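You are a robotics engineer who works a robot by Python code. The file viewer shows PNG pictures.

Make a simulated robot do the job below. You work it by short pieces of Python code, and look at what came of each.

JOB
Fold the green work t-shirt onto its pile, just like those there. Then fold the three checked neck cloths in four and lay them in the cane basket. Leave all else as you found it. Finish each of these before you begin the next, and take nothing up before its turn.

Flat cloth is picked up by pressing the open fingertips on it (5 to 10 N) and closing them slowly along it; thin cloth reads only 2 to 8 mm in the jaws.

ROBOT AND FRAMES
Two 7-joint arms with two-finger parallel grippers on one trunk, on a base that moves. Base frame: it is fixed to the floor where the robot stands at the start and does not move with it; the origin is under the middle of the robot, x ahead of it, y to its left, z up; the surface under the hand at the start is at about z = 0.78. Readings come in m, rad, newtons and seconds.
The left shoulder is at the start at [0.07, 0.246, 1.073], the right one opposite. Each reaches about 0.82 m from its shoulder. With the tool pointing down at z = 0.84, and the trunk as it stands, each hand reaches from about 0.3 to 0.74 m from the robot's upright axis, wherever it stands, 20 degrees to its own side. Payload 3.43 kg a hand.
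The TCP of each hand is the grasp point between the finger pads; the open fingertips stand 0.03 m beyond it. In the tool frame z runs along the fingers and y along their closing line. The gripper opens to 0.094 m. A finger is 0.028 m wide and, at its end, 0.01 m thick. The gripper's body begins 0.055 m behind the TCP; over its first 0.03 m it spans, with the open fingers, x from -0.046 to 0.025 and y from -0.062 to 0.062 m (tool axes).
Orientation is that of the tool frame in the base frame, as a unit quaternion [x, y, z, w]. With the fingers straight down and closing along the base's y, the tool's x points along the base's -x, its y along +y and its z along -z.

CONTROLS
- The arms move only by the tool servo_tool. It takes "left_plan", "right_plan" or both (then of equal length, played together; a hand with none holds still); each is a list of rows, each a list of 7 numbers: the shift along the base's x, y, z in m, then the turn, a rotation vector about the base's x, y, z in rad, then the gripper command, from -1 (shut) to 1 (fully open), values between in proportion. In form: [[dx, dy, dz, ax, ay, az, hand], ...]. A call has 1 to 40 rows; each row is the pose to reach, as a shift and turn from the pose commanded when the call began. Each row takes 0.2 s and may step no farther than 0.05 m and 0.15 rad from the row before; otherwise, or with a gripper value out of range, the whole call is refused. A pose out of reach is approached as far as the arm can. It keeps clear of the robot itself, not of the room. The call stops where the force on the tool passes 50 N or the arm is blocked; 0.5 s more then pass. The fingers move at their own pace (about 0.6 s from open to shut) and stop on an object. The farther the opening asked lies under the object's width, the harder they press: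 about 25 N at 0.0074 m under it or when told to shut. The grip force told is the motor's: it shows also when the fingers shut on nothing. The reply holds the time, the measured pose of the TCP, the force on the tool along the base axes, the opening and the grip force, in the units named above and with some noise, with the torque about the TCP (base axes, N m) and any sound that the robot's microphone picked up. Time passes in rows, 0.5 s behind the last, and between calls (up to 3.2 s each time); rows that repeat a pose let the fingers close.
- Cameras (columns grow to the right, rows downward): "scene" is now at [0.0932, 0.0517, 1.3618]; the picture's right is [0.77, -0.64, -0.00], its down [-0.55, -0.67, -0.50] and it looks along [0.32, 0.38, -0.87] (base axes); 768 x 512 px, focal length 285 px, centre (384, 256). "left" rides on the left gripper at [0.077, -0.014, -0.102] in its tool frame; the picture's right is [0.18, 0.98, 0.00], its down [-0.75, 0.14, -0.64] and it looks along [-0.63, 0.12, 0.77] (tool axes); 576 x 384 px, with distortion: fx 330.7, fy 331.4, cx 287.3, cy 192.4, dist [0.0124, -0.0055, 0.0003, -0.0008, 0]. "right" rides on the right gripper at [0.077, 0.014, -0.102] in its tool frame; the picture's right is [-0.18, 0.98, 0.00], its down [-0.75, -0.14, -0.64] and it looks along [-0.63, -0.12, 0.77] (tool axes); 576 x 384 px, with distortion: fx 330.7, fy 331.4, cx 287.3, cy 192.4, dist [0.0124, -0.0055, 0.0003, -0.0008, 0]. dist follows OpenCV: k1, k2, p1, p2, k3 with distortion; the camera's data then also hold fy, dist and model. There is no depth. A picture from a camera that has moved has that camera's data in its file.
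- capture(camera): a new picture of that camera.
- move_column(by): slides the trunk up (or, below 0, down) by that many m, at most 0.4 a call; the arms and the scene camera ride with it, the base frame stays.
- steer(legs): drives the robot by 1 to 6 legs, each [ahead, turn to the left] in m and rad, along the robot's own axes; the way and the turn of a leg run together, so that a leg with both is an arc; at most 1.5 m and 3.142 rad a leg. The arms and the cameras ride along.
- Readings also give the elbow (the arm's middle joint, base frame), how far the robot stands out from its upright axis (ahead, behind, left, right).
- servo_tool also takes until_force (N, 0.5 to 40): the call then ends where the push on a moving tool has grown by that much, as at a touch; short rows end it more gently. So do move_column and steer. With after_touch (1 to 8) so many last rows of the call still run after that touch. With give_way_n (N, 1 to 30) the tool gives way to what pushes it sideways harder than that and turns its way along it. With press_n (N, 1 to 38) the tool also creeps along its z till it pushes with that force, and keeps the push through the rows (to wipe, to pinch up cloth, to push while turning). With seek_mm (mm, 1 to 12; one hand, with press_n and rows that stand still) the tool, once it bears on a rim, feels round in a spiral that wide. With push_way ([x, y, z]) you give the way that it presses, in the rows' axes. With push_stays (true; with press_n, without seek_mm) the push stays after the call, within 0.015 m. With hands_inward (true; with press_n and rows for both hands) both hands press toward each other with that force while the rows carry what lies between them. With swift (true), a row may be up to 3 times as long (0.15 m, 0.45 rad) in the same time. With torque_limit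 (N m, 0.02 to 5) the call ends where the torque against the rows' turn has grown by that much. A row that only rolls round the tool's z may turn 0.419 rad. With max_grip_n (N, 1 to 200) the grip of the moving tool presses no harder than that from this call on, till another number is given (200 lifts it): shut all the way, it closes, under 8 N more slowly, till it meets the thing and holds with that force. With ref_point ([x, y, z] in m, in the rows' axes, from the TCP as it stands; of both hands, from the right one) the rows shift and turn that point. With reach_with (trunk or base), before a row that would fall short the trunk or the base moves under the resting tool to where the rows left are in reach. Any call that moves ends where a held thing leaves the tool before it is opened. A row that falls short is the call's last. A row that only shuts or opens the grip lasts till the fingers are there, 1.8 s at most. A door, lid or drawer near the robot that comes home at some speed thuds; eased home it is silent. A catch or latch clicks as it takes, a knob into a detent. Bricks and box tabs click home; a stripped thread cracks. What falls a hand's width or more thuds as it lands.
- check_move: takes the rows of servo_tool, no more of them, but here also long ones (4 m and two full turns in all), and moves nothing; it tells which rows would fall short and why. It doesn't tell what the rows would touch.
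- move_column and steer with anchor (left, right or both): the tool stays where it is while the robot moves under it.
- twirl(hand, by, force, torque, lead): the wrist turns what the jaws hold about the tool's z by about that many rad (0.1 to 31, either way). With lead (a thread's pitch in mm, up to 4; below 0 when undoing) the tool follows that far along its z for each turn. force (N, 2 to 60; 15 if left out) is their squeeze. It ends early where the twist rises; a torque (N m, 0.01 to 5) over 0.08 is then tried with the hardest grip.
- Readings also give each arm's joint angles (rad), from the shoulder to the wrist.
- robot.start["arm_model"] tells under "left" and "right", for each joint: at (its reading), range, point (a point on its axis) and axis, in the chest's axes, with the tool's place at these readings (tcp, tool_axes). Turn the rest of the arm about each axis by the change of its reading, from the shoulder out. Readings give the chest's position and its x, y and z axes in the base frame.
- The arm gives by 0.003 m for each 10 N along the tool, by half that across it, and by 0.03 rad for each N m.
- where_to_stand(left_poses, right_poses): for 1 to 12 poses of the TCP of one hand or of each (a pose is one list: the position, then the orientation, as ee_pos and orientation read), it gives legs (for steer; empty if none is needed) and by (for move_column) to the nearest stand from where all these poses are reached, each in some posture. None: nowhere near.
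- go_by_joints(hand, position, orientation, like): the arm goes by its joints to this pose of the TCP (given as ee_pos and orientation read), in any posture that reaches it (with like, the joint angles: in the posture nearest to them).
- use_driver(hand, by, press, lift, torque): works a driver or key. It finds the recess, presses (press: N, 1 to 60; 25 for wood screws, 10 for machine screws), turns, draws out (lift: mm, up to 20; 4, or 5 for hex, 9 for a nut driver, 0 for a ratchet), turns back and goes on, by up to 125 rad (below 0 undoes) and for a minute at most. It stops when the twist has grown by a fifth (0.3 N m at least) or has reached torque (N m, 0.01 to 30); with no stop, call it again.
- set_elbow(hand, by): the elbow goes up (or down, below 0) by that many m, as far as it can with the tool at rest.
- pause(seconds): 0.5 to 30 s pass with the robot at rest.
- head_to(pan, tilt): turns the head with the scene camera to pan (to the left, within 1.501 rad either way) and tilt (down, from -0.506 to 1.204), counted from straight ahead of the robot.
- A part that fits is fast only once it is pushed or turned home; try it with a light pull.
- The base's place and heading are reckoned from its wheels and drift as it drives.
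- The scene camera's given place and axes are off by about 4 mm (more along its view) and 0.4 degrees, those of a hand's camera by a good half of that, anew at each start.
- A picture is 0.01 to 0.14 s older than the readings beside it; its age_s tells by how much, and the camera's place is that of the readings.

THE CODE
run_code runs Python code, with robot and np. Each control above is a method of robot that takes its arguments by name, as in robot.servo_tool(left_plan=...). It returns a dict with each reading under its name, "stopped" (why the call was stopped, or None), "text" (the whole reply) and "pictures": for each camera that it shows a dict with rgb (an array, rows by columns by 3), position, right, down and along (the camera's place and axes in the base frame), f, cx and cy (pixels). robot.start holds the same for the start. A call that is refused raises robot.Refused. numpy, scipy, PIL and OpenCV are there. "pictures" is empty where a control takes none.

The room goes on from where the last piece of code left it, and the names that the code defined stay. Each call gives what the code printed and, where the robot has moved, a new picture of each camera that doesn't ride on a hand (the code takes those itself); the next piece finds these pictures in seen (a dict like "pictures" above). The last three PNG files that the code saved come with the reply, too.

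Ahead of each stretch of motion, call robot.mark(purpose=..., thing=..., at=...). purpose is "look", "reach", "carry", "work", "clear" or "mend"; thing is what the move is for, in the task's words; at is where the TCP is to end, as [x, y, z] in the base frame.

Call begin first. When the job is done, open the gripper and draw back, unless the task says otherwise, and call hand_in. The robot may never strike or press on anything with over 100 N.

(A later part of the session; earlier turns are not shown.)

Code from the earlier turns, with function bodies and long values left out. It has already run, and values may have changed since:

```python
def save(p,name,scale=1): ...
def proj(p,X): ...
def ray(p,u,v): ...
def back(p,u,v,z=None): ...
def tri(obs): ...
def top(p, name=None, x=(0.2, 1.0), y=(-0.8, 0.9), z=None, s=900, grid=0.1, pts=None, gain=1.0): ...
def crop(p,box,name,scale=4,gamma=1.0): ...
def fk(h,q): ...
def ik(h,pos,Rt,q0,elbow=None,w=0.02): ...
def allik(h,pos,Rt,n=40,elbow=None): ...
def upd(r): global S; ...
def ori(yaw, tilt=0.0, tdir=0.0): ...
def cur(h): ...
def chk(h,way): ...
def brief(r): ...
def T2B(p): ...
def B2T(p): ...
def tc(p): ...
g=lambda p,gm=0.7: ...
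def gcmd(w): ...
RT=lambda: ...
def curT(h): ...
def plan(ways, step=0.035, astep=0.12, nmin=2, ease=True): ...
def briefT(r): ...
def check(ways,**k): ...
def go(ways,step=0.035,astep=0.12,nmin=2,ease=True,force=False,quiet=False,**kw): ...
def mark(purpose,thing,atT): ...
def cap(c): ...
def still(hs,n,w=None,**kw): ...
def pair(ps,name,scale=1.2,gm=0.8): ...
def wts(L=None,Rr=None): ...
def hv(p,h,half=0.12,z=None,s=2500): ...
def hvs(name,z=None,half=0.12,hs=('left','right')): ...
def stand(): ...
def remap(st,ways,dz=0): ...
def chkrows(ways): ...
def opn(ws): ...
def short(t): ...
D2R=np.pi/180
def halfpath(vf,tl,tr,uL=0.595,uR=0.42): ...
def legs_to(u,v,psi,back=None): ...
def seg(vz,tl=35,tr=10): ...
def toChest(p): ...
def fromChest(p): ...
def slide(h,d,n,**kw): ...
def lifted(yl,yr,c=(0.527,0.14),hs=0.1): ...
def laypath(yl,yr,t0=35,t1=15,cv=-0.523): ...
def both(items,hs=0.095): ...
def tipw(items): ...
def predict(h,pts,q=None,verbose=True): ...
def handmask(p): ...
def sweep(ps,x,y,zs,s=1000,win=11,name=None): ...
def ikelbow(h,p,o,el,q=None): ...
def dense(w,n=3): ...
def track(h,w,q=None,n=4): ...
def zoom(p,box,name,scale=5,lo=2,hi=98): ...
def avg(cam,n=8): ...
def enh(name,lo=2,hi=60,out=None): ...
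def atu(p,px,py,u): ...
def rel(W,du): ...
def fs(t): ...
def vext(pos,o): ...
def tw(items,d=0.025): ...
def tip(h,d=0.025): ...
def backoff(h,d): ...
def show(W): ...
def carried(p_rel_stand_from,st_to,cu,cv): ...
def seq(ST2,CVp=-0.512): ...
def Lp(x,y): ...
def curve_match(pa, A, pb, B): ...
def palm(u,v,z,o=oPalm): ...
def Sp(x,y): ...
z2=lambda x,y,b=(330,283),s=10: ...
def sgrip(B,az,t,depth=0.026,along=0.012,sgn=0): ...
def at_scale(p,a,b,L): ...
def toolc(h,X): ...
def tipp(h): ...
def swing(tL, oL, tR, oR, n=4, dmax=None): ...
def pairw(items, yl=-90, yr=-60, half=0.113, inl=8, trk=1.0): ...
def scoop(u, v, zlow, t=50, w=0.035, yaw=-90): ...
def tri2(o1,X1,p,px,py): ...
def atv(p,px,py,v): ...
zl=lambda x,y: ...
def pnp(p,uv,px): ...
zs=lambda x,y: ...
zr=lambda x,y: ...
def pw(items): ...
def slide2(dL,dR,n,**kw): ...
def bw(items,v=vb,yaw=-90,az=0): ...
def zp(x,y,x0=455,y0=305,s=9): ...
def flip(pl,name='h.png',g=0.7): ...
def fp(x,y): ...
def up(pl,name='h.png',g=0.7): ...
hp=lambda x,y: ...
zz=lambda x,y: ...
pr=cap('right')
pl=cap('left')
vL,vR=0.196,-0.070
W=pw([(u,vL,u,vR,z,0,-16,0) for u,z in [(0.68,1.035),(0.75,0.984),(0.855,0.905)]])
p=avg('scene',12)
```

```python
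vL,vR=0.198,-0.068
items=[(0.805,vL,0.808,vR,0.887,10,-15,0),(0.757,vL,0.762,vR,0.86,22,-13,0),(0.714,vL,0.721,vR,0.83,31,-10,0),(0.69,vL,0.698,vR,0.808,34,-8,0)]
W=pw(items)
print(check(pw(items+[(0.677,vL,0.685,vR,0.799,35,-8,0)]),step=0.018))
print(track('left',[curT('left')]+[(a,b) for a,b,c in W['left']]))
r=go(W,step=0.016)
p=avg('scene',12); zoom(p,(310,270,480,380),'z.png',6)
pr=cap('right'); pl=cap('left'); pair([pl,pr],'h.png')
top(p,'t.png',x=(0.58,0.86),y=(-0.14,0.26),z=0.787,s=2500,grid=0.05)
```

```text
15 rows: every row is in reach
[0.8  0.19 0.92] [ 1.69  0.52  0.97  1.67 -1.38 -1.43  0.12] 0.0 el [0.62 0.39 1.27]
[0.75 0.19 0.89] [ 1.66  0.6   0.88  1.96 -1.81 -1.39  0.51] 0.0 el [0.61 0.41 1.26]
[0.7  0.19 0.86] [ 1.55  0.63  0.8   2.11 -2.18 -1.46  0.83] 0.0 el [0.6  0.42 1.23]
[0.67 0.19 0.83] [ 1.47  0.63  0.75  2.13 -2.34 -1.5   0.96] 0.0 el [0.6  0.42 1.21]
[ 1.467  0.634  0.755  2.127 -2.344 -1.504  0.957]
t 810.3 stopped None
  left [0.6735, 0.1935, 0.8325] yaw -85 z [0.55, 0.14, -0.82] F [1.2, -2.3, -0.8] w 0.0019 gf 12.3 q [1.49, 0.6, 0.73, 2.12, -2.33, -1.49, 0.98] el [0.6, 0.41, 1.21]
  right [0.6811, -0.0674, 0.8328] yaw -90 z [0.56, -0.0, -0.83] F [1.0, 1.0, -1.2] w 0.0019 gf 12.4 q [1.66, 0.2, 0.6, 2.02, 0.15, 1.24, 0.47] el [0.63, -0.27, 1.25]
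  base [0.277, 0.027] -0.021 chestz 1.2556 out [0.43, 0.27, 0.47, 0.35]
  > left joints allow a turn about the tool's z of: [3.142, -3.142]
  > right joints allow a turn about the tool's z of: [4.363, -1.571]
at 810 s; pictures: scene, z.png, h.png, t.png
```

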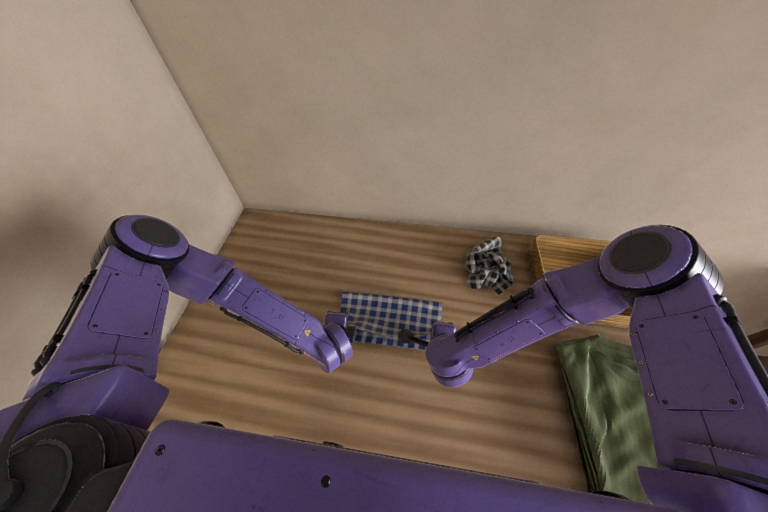

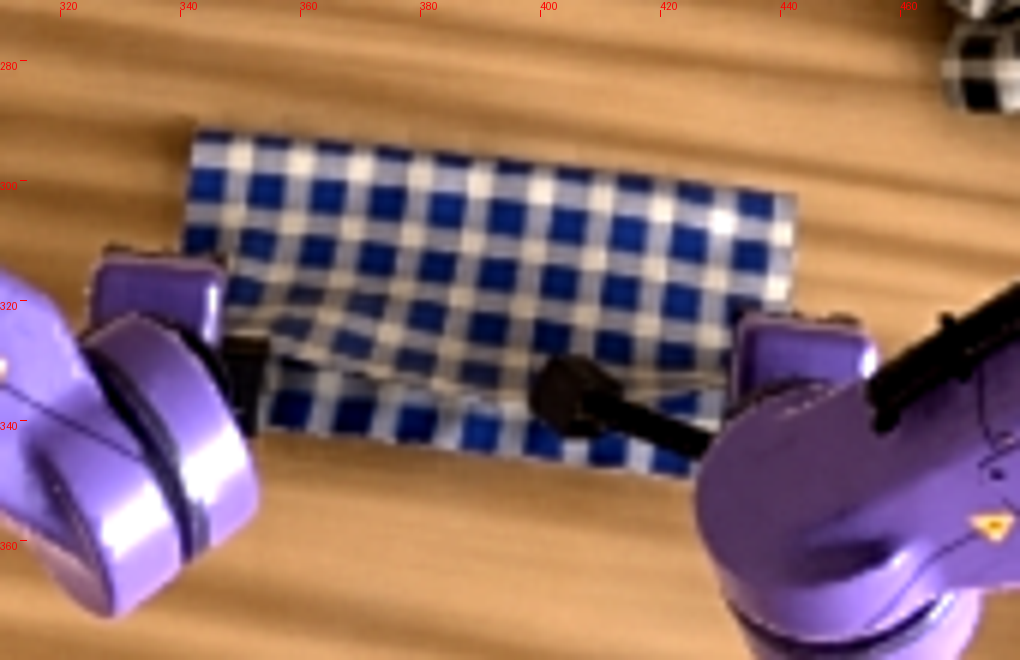

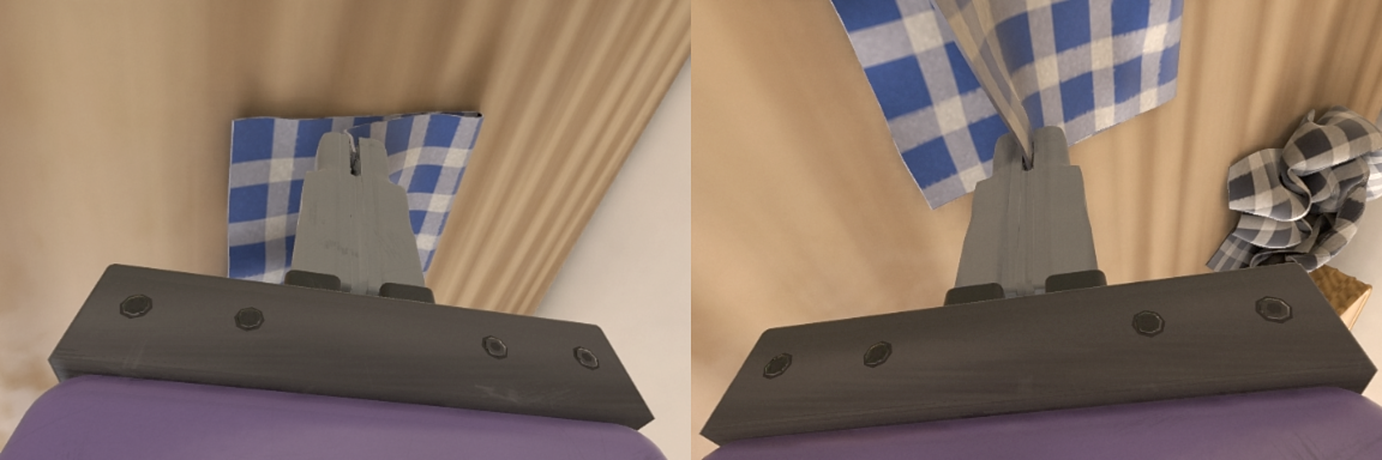

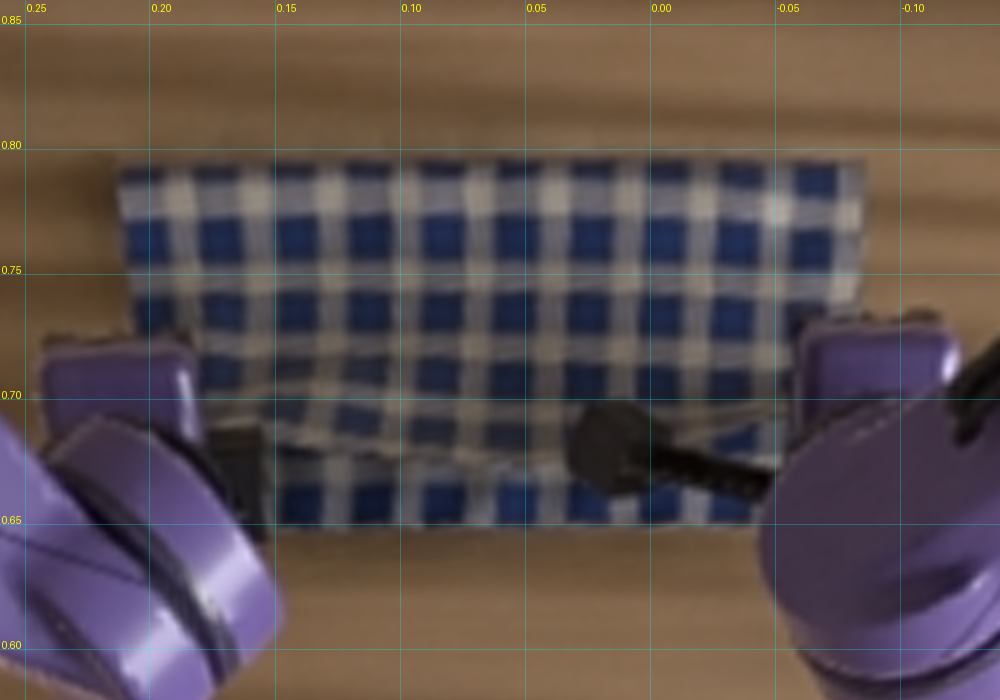

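```python
print('L corner',back(pl,232/1.2,119/1.2,0.782),'fold',back(pl,481/1.2,114/1.2,0.79))
print('R corner',back(pr,(932-691)/1.2,209/1.2,0.782),'fold',back(pr,(1176-691)/1.2,97/1.2,0.79))
print(tipp('left'),tipp('right'))
crop(pl,(170,70,420,200),'c.png',4); crop(pr,(170,20,420,200),'c2.png',4)
```

```text
L corner [0.655 0.208 0.782] fold [0.791 0.212 0.79 ]
R corner [ 0.66  -0.08   0.782] fold [ 0.797 -0.082  0.79 ]
[0.69  0.198 0.808] [ 0.698 -0.068  0.808]
at 810 s; pictures: c.png, c2.png
```

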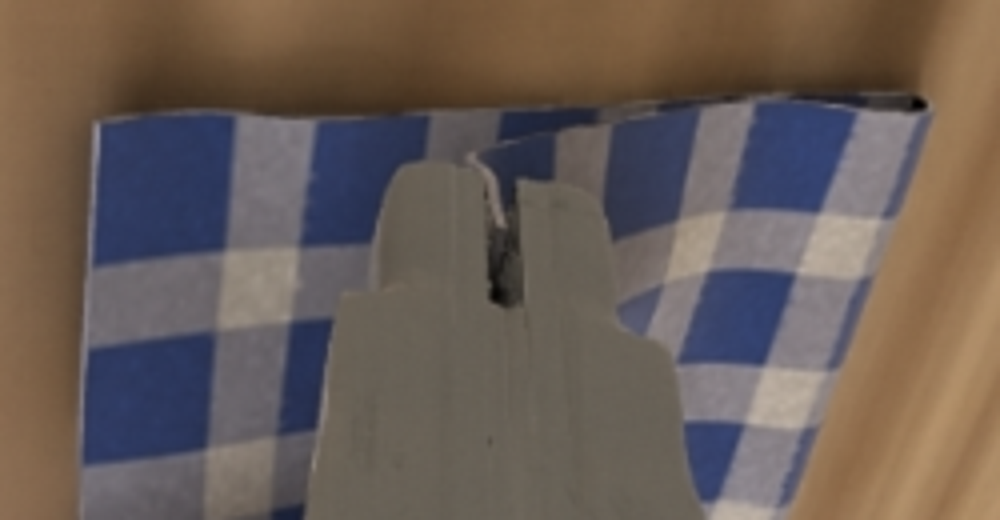

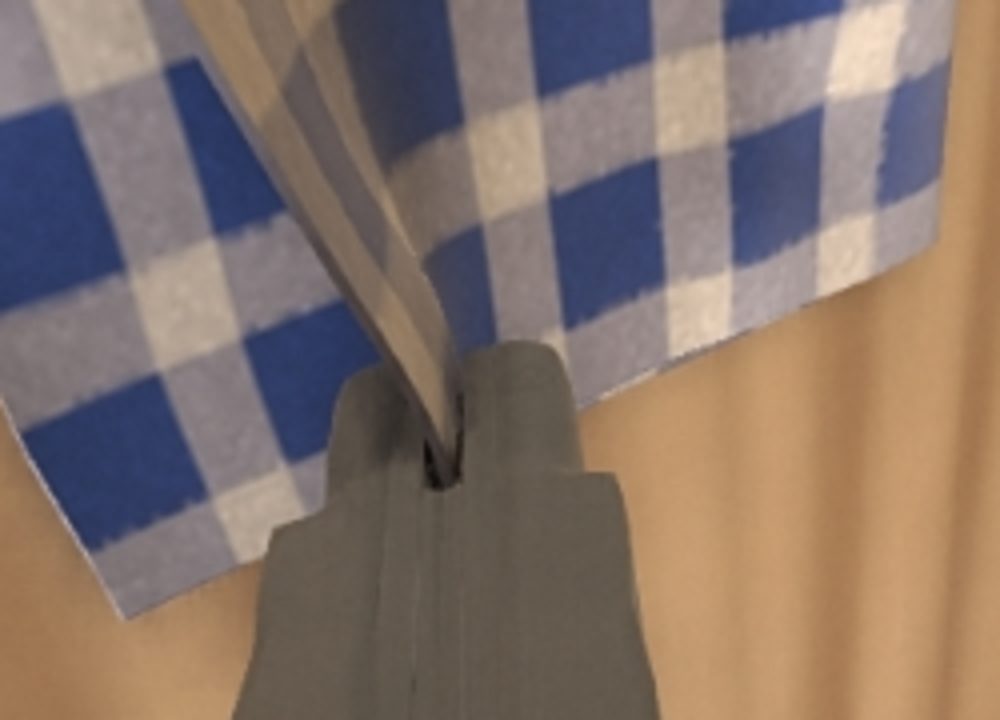

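```python
W=pw([(0.676,0.198,0.684,-0.069,0.797,36,-8,0)])
print(check(W))
r=go(W,step=0.006)
pr=cap('right'); pl=cap('left')
crop(pl,(170,60,450,220),'c.png',4); crop(pr,(170,20,450,220),'c2.png',4)
print(tipp('left'),tipp('right'))
```

```text
3 rows: every row is in reach
t 811.9 stopped None
  left [0.659, 0.194, 0.8211] yaw -85 z [0.58, 0.14, -0.8] F [1.0, -3.2, -1.2] w 0.0019 gf 12.4 q [1.43, 0.58, 0.7, 2.12, -2.4, -1.56, 1.07] el [0.6, 0.41, 1.19]
  right [0.6663, -0.0694, 0.8214] yaw -90 z [0.59, -0.0, -0.81] F [0.7, 0.7, -1.7] w 0.0019 gf 12.1 q [1.61, 0.17, 0.57, 2.02, 0.05, 1.31, 0.53] el [0.63, -0.26, 1.24]
  base [0.277, 0.027] -0.021 chestz 1.2556 out [0.42, 0.27, 0.47, 0.35]
  > left joints allow a turn about the tool's z of: [3.142, -2.793]
  > right joints allow a turn about the tool's z of: [4.189, -1.396]
[0.677 0.198 0.797] [ 0.684 -0.069  0.797]
at 812 s; pictures: scene, c.png, c2.png
```

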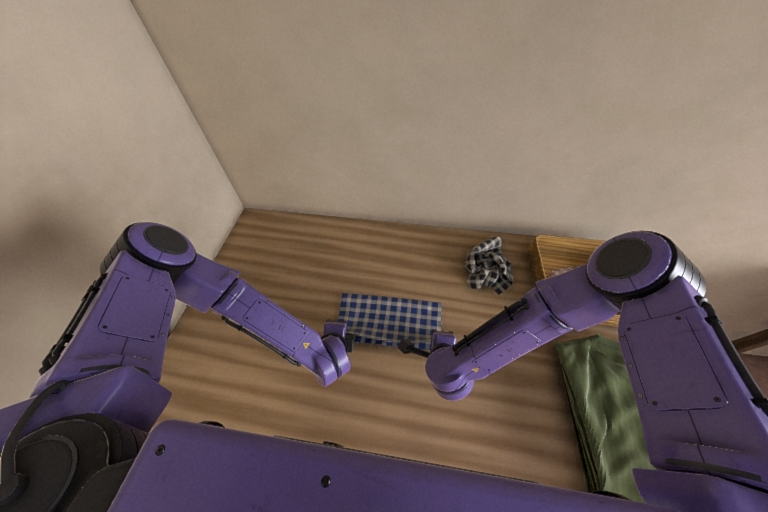

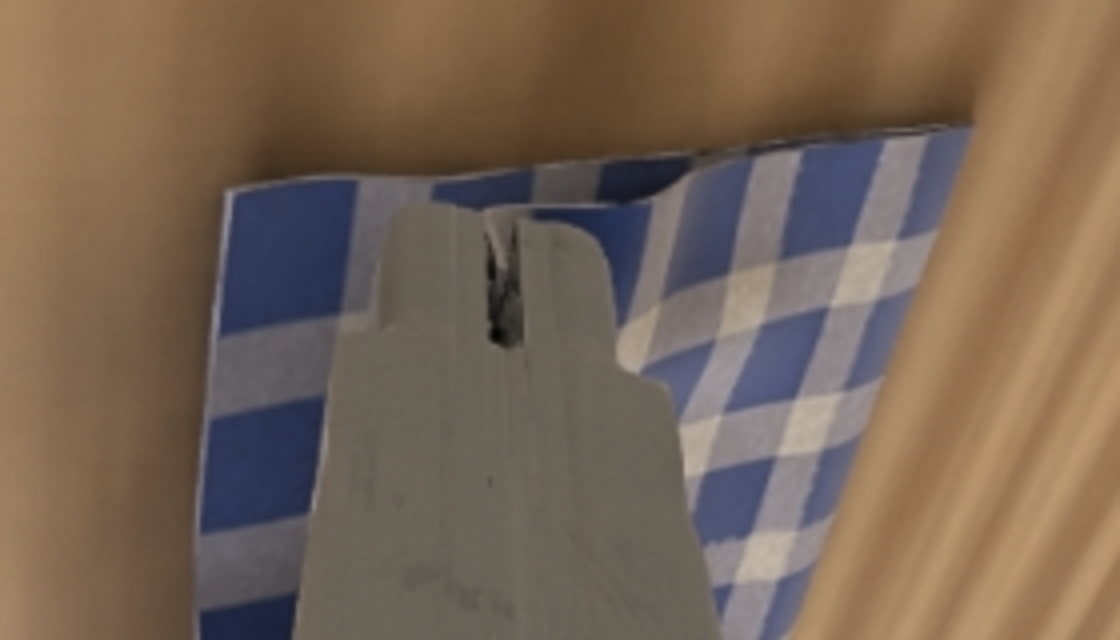

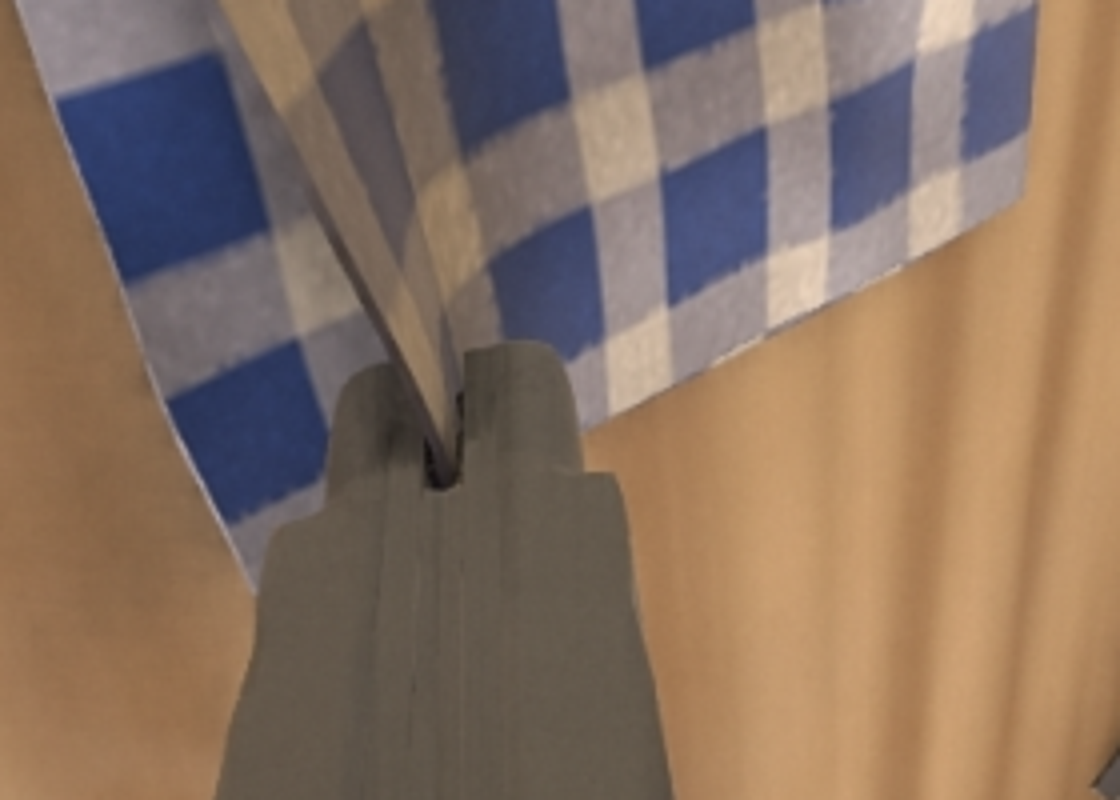

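```python
mark('clear','blue neck cloth',(0.66,0.26,0.95))
opn({'left':0.015,'right':0.015})
W1=pw([(0.655,0.200,0.662,-0.071,0.826,33,-6,0,0.02)])
W={'left':W1['left']+[(np.array([0.68,0.283,0.95]),ori(-90*D2R,18*D2R,-90*D2R),0.034)],
   'right':W1['right']+[(np.array([0.70,-0.03,0.93]),ori(-50*D2R,8*D2R,0),0.07)]}
print(check(W,step=0.02))
r=go(W,step=0.02)
p=avg('scene',12); zoom(p,(310,270,480,380),'z.png',6)
top(p,'t.png',x=(0.58,0.86),y=(-0.14,0.26),z=0.784,s=2500,grid=0.05)
```

```text
11 rows: every row is in reach
t 815.5 stopped None
  left [0.6796, 0.2836, 0.9504] yaw -90 z [-0.0, -0.31, -0.95] F [-0.1, -0.7, -0.2] w 0.0329 gf 0.1 q [2.2, 1.21, 0.48, 2.12, -1.1, -0.96, -0.65] el [0.46, 0.54, 1.3]
  right [0.7004, -0.0292, 0.9299] yaw -50 z [0.14, 0.0, -0.99] F [0.1, 0.1, 0.0] w 0.071 gf 0.0 q [2.03, 0.15, 0.7, 1.92, 1.45, 0.82, -0.92] el [0.61, -0.25, 1.36]
  base [0.277, 0.027] -0.021 chestz 1.2556 out [0.47, 0.27, 0.59, 0.34]
  > left joints allow a turn about the tool's z of: [2.443, -5.411]
  > right joints allow a turn about the tool's z of: [5.76, -2.094]
at 816 s; pictures: scene, z.png, t.png
```

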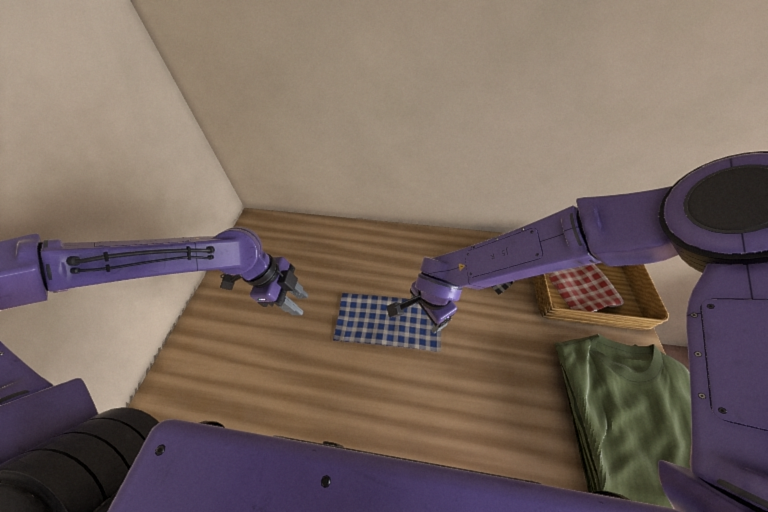

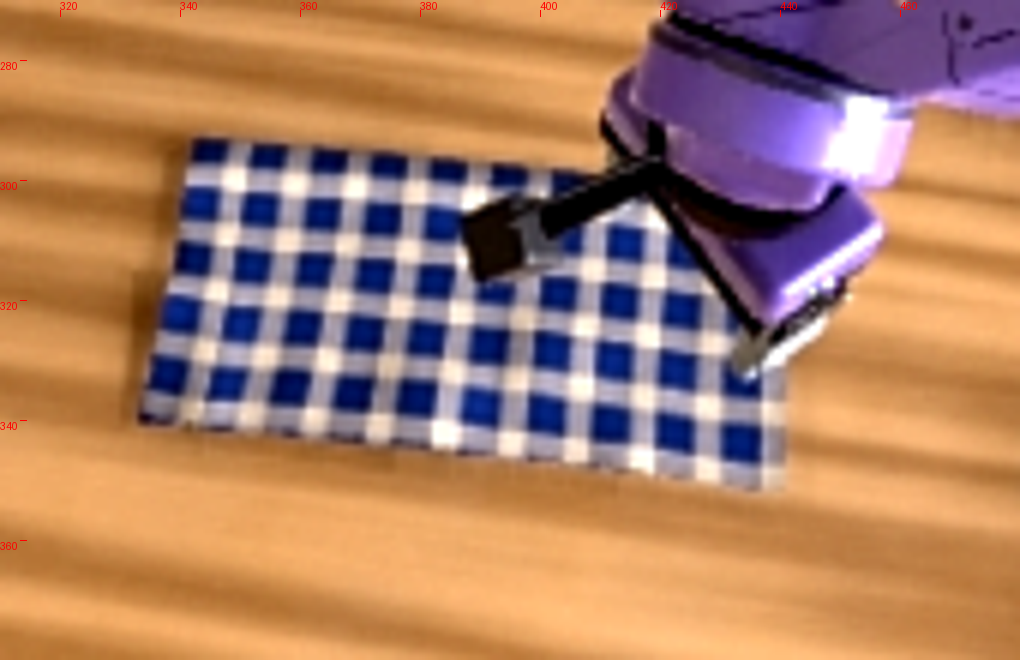

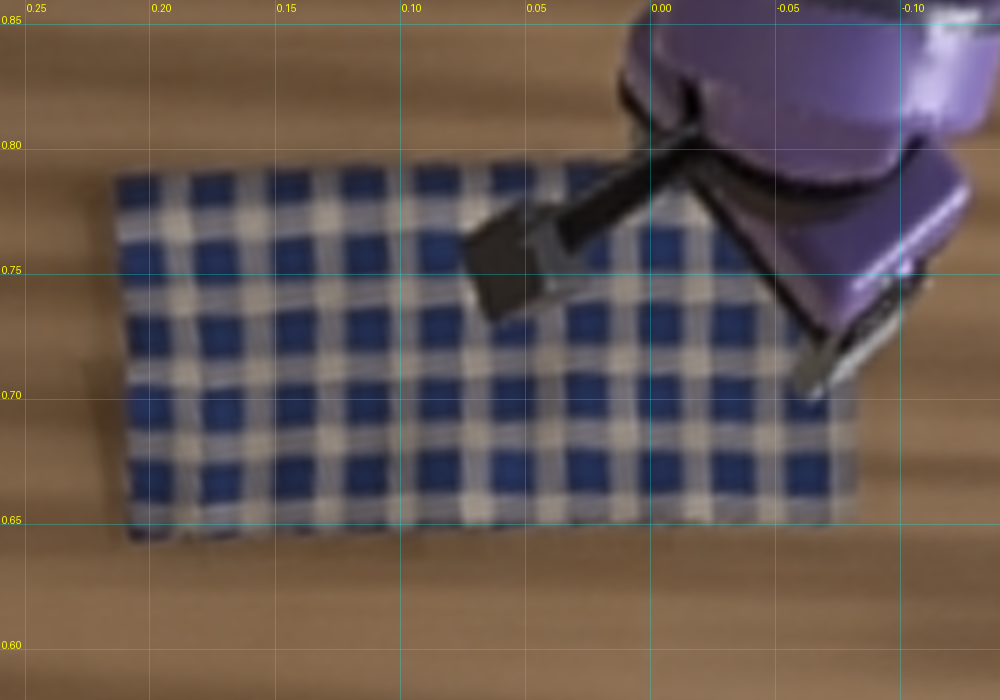

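```python
C=np.array([0.7265,0.064]); o=ori(1.5*D2R)
mark('reach','blue neck cloth',(C[0],C[1],0.815))
r=go({'right':[(np.array([C[0]-0.003,C[1]-0.012,0.875]),ori(-8*D2R),0.092),(np.array([C[0],C[1],0.845]),o,0.092),(np.array([C[0],C[1],0.819]),o,0.092)]},step=0.02)
pr=cap('right'); up(pr,'h0.png',g=1)
print(back(pr,288,60,0.784))
top(pr,'t.png',x=(0.62,0.84),y=(-0.11,0.24),z=0.784,s=2800,grid=0.025)
```

```text
t 818.4 stopped None
  left [0.6796, 0.2835, 0.9502] yaw -90 z [-0.0, -0.31, -0.95] F [-0.1, -0.8, -0.2] w 0.0329 gf 0.0 q [2.2, 1.21, 0.48, 2.12, -1.11, -0.96, -0.65] el [0.46, 0.54, 1.3]
  right [0.7265, 0.064, 0.819] yaw 2 z [-0.0, -0.01, -1.0] F [0.0, 0.2, 0.5] w 0.0921 gf 0.1 q [1.56, -0.14, 0.77, 1.27, 1.61, 0.96, -2.15] el [0.63, -0.16, 1.23]
  base [0.277, 0.027] -0.021 chestz 1.2556 out [0.51, 0.27, 0.59, 0.31]
  > right joints allow a turn about the tool's z of: [5.236, -0.873]
[0.695 0.07  0.784]
at 818 s; pictures: scene, h0.png, t.png
```

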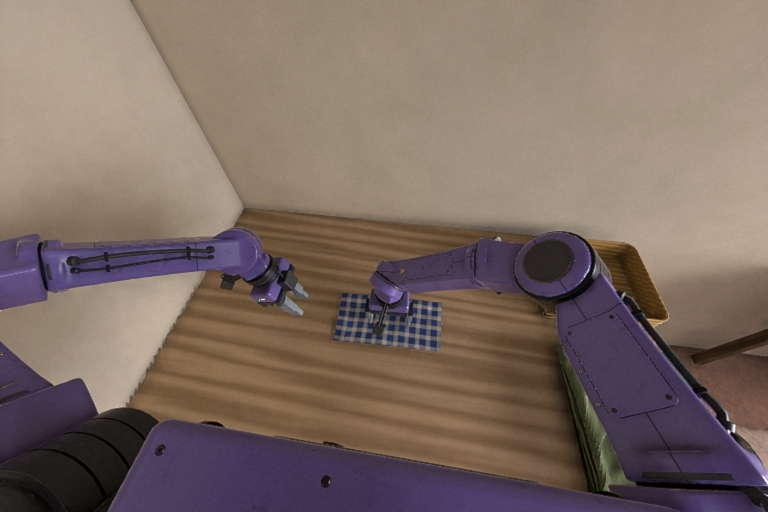

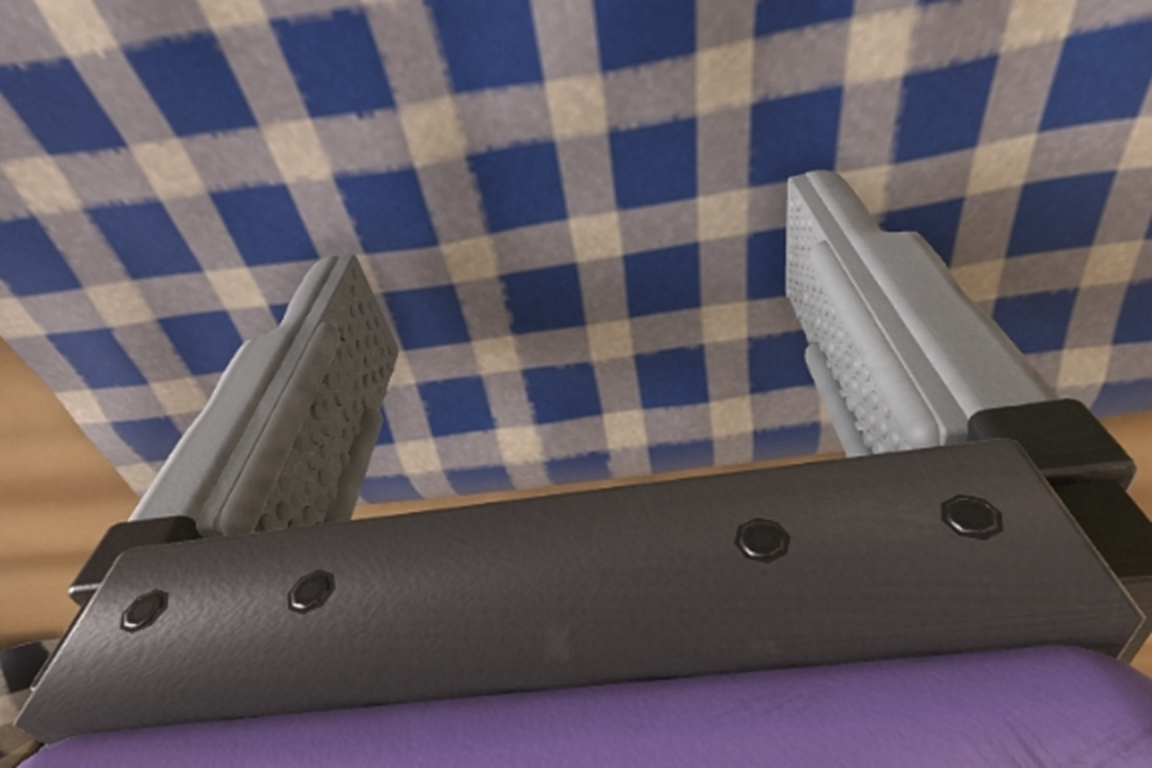

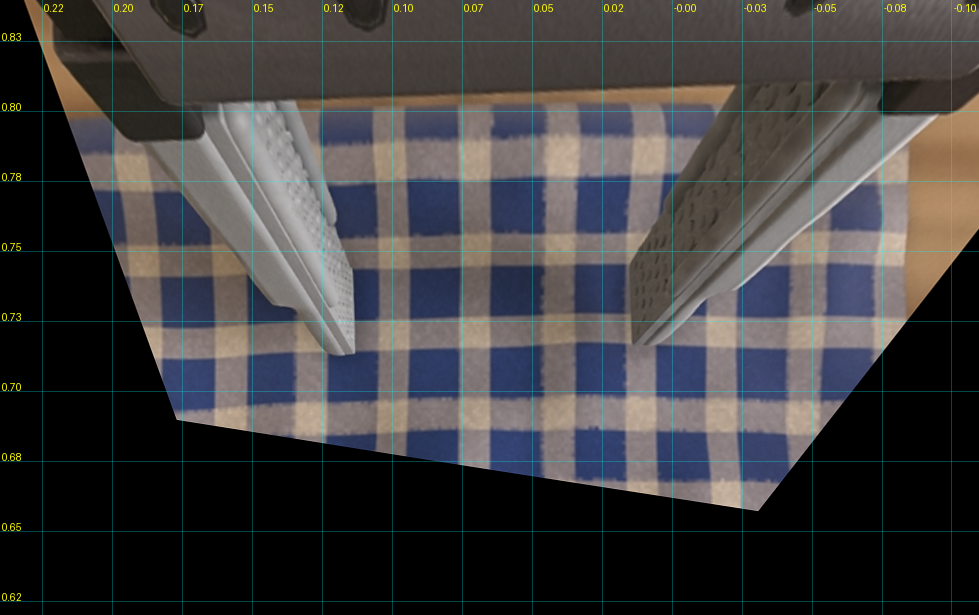

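```python
mark('work','blue neck cloth',(C[0],C[1],1.0))
r=still(['right'],4,press_n=8)
r=still(['right'],11,w=0.0,press_n=8,max_grip_n=14)
pr=cap('right'); up(pr,'h0.png',g=1)
pp,oo=curT('right')
r=go({'right':[(np.array([pp[0],pp[1],0.86]),o,None)]},step=0.01)
pr=cap('right'); up(pr,'h.png',g=1)
p=avg('scene',8); zoom(p,(310,260,480,370),'z.png',6)
```

```text
t 819.8 stopped None
  left [0.6788, 0.2833, 0.9505] yaw -90 z [-0.0, -0.31, -0.95] F [-0.2, -0.7, -0.3] w 0.0329 gf 0.1 q [2.2, 1.21, 0.48, 2.12, -1.11, -0.96, -0.65] el [0.46, 0.54, 1.3]
  right [0.7264, 0.0641, 0.812] yaw 2 z [0.0, -0.0, -1.0] F [-0.8, -1.0, 9.3] w 0.0921 gf 0.1 q [1.54, -0.14, 0.76, 1.25, 1.6, 0.94, -2.15] el [0.63, -0.16, 1.22]
  base [0.277, 0.027] -0.021 chestz 1.2558 out [0.51, 0.27, 0.59, 0.31]
  > right joints allow a turn about the tool's z of: [5.236, -0.698]
t 826.8 stopped None
  left [0.6788, 0.2835, 0.9506] yaw -90 z [-0.0, -0.31, -0.95] F [-0.6, -0.7, 0.3] w 0.0329 gf 0.1 q [2.2, 1.21, 0.48, 2.12, -1.11, -0.96, -0.65] el [0.46, 0.54, 1.3]
  right [0.7269, 0.0648, 0.8121] yaw 2 z [0.0, -0.0, -1.0] F [-0.5, 1.0, 8.7] w 0.0059 gf 14.4 q [1.54, -0.14, 0.77, 1.24, 1.6, 0.95, -2.15] el [0.63, -0.16, 1.22]
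  base [0.277, 0.027] -0.021 chestz 1.2557 out [0.51, 0.27, 0.59, 0.31]
  > right joints allow a turn about the tool's z of: [5.236, -0.698]
t 829.0 stopped None
  left [0.6795, 0.2835, 0.9503] yaw -90 z [-0.0, -0.31, -0.95] F [-0.6, -1.1, 0.1] w 0.0329 gf 0.1 q [2.2, 1.21, 0.48, 2.12, -1.11, -0.96, -0.65] el [0.46, 0.54, 1.3]
  right [0.7262, 0.0637, 0.8561] yaw 2 z [0.0, 0.0, -1.0] F [0.1, -0.1, -0.7] w 0.0052 gf 14.7 q [1.66, -0.1, 0.81, 1.37, 1.61, 0.99, -2.13] el [0.63, -0.18, 1.25]
  base [0.277, 0.027] -0.021 chestz 1.2556 out [0.51, 0.27, 0.59, 0.31]
  > right joints allow a turn about the tool's z of: [5.236, -0.873]
at 829 s; pictures: scene, h0.png, h.png, z.png
```

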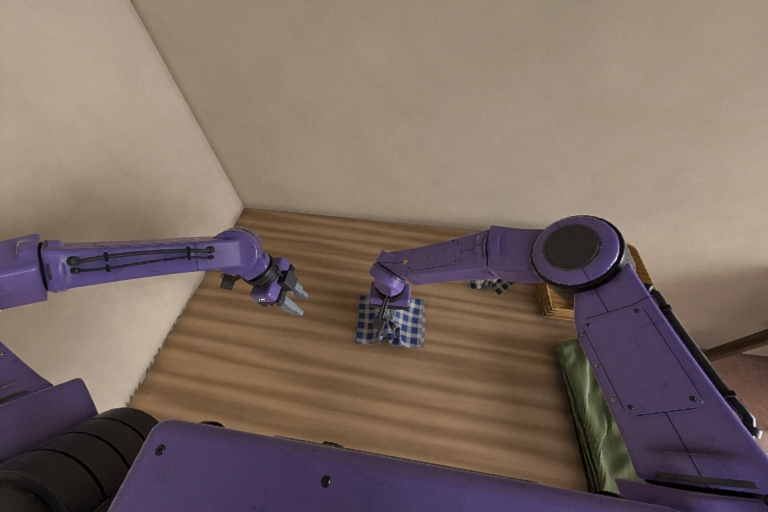

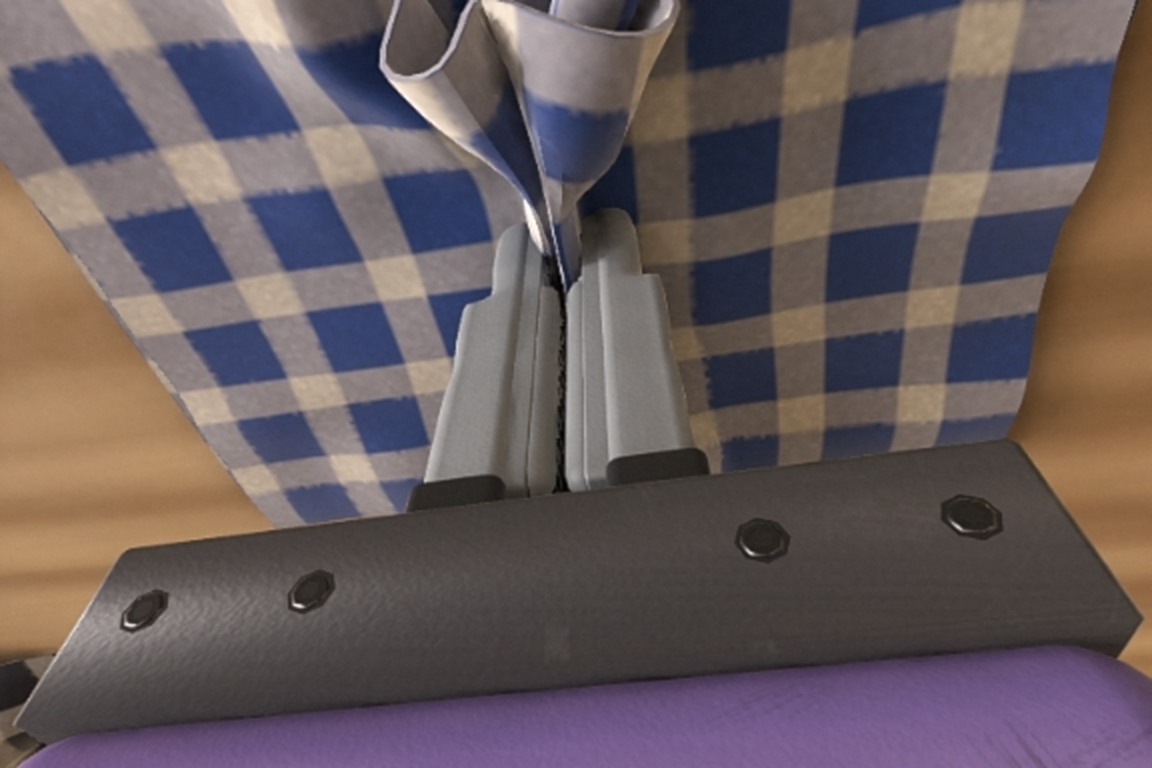

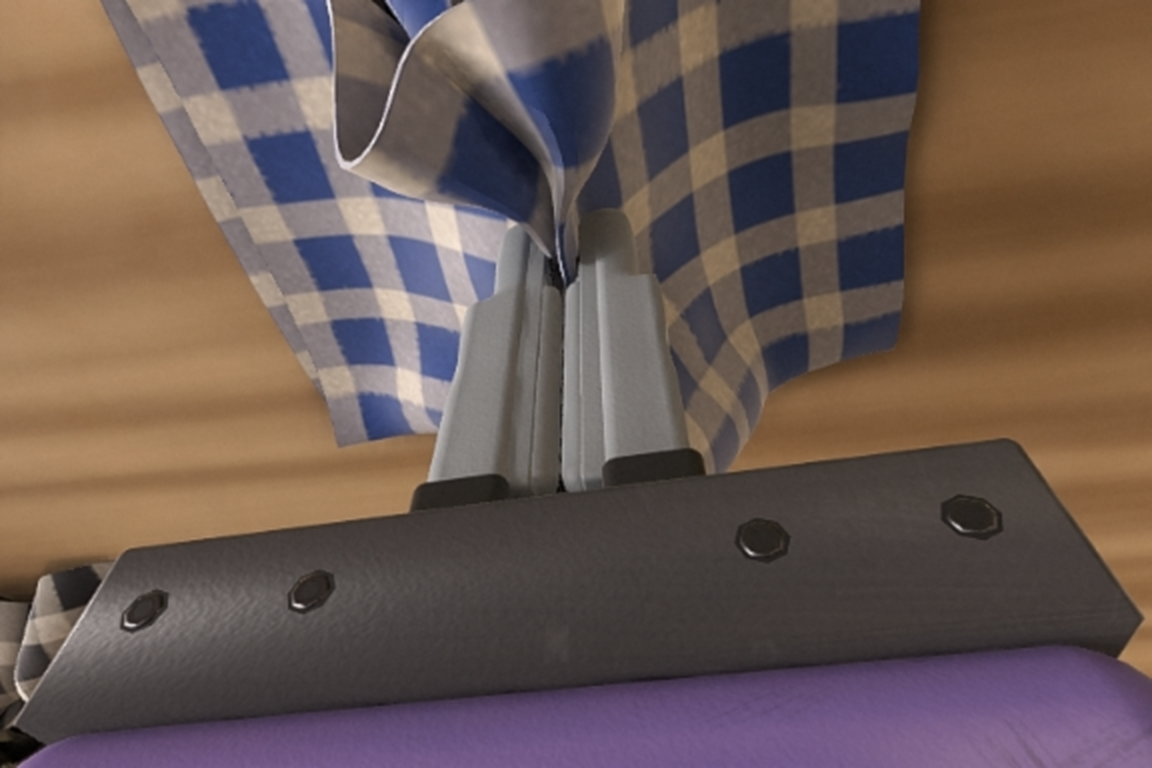

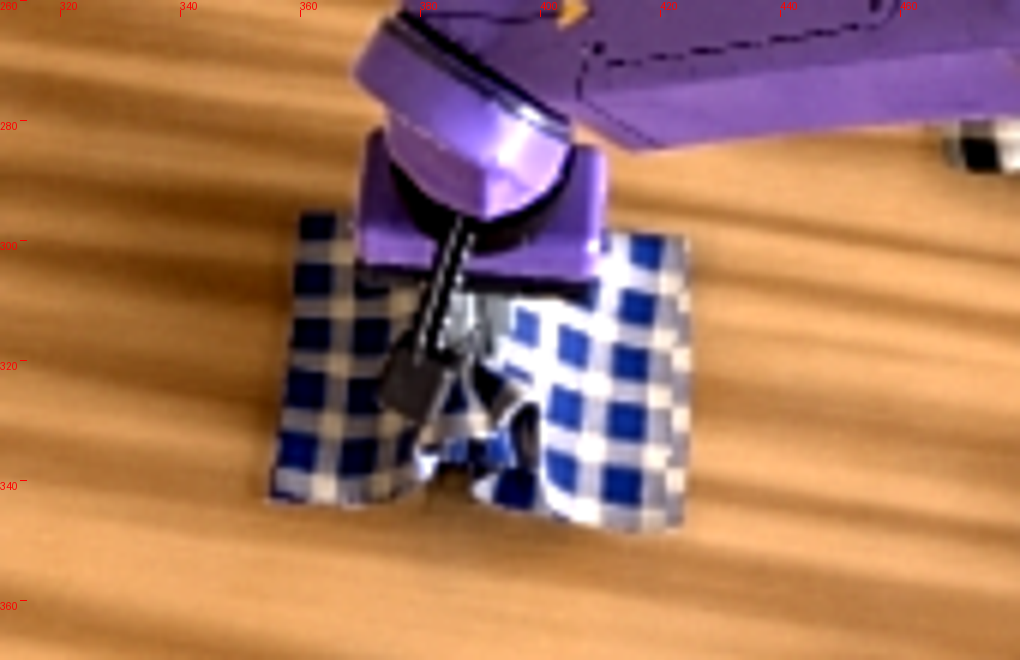

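```python
mark('mend','blue neck cloth',(0.7265,-0.02,0.85))
r=go({'right':[(np.array([0.7262,0.0637,0.818]),o,None)]},step=0.01,quiet=True)
opn({'right':0.03})
oLp=ori(-90*D2R,18*D2R,-90*D2R)
W={'right':[(np.array([0.7262,0.060,0.872]),o,0.03),(np.array([0.7265,-0.018,0.868]),o,0.012)],
   'left':[(np.array([0.70,0.25,0.92]),oLp,0.05),(np.array([0.724,0.175,0.875]),oLp,0.06)]}
print(check(W,step=0.02))
r=go(W,step=0.02)
pr=cap('right'); up(pr,'h.png',g=1)
p=avg('scene',10); zoom(p,(330,270,460,370),'z.png',8)
pl=cap('left'); up(pl,'h0.png',g=1)
```

```text
10 rows: every row is in reach
t 834.1 stopped None
  left [0.7247, 0.1744, 0.8744] yaw -90 z [-0.0, -0.31, -0.95] F [-1.2, -0.2, 0.1] w 0.0611 gf 0.0 q [1.8, 0.68, 0.67, 1.84, -1.14, -0.63, -0.52] el [0.59, 0.43, 1.28]
  right [0.726, -0.0191, 0.8683] yaw 2 z [0.0, 0.0, -1.0] F [0.1, 0.7, 0.0] w 0.0129 gf 0.1 q [1.77, 0.12, 0.74, 1.61, 1.57, 0.91, -2.12] el [0.63, -0.24, 1.29]
  base [0.277, 0.027] -0.021 chestz 1.2555 out [0.51, 0.27, 0.49, 0.33]
  > left joints allow a turn about the tool's z of: [2.618, -5.411]
  > right joints allow a turn about the tool's z of: [5.061, -0.873]
at 834 s; pictures: scene, h.png, z.png, h0.png
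```

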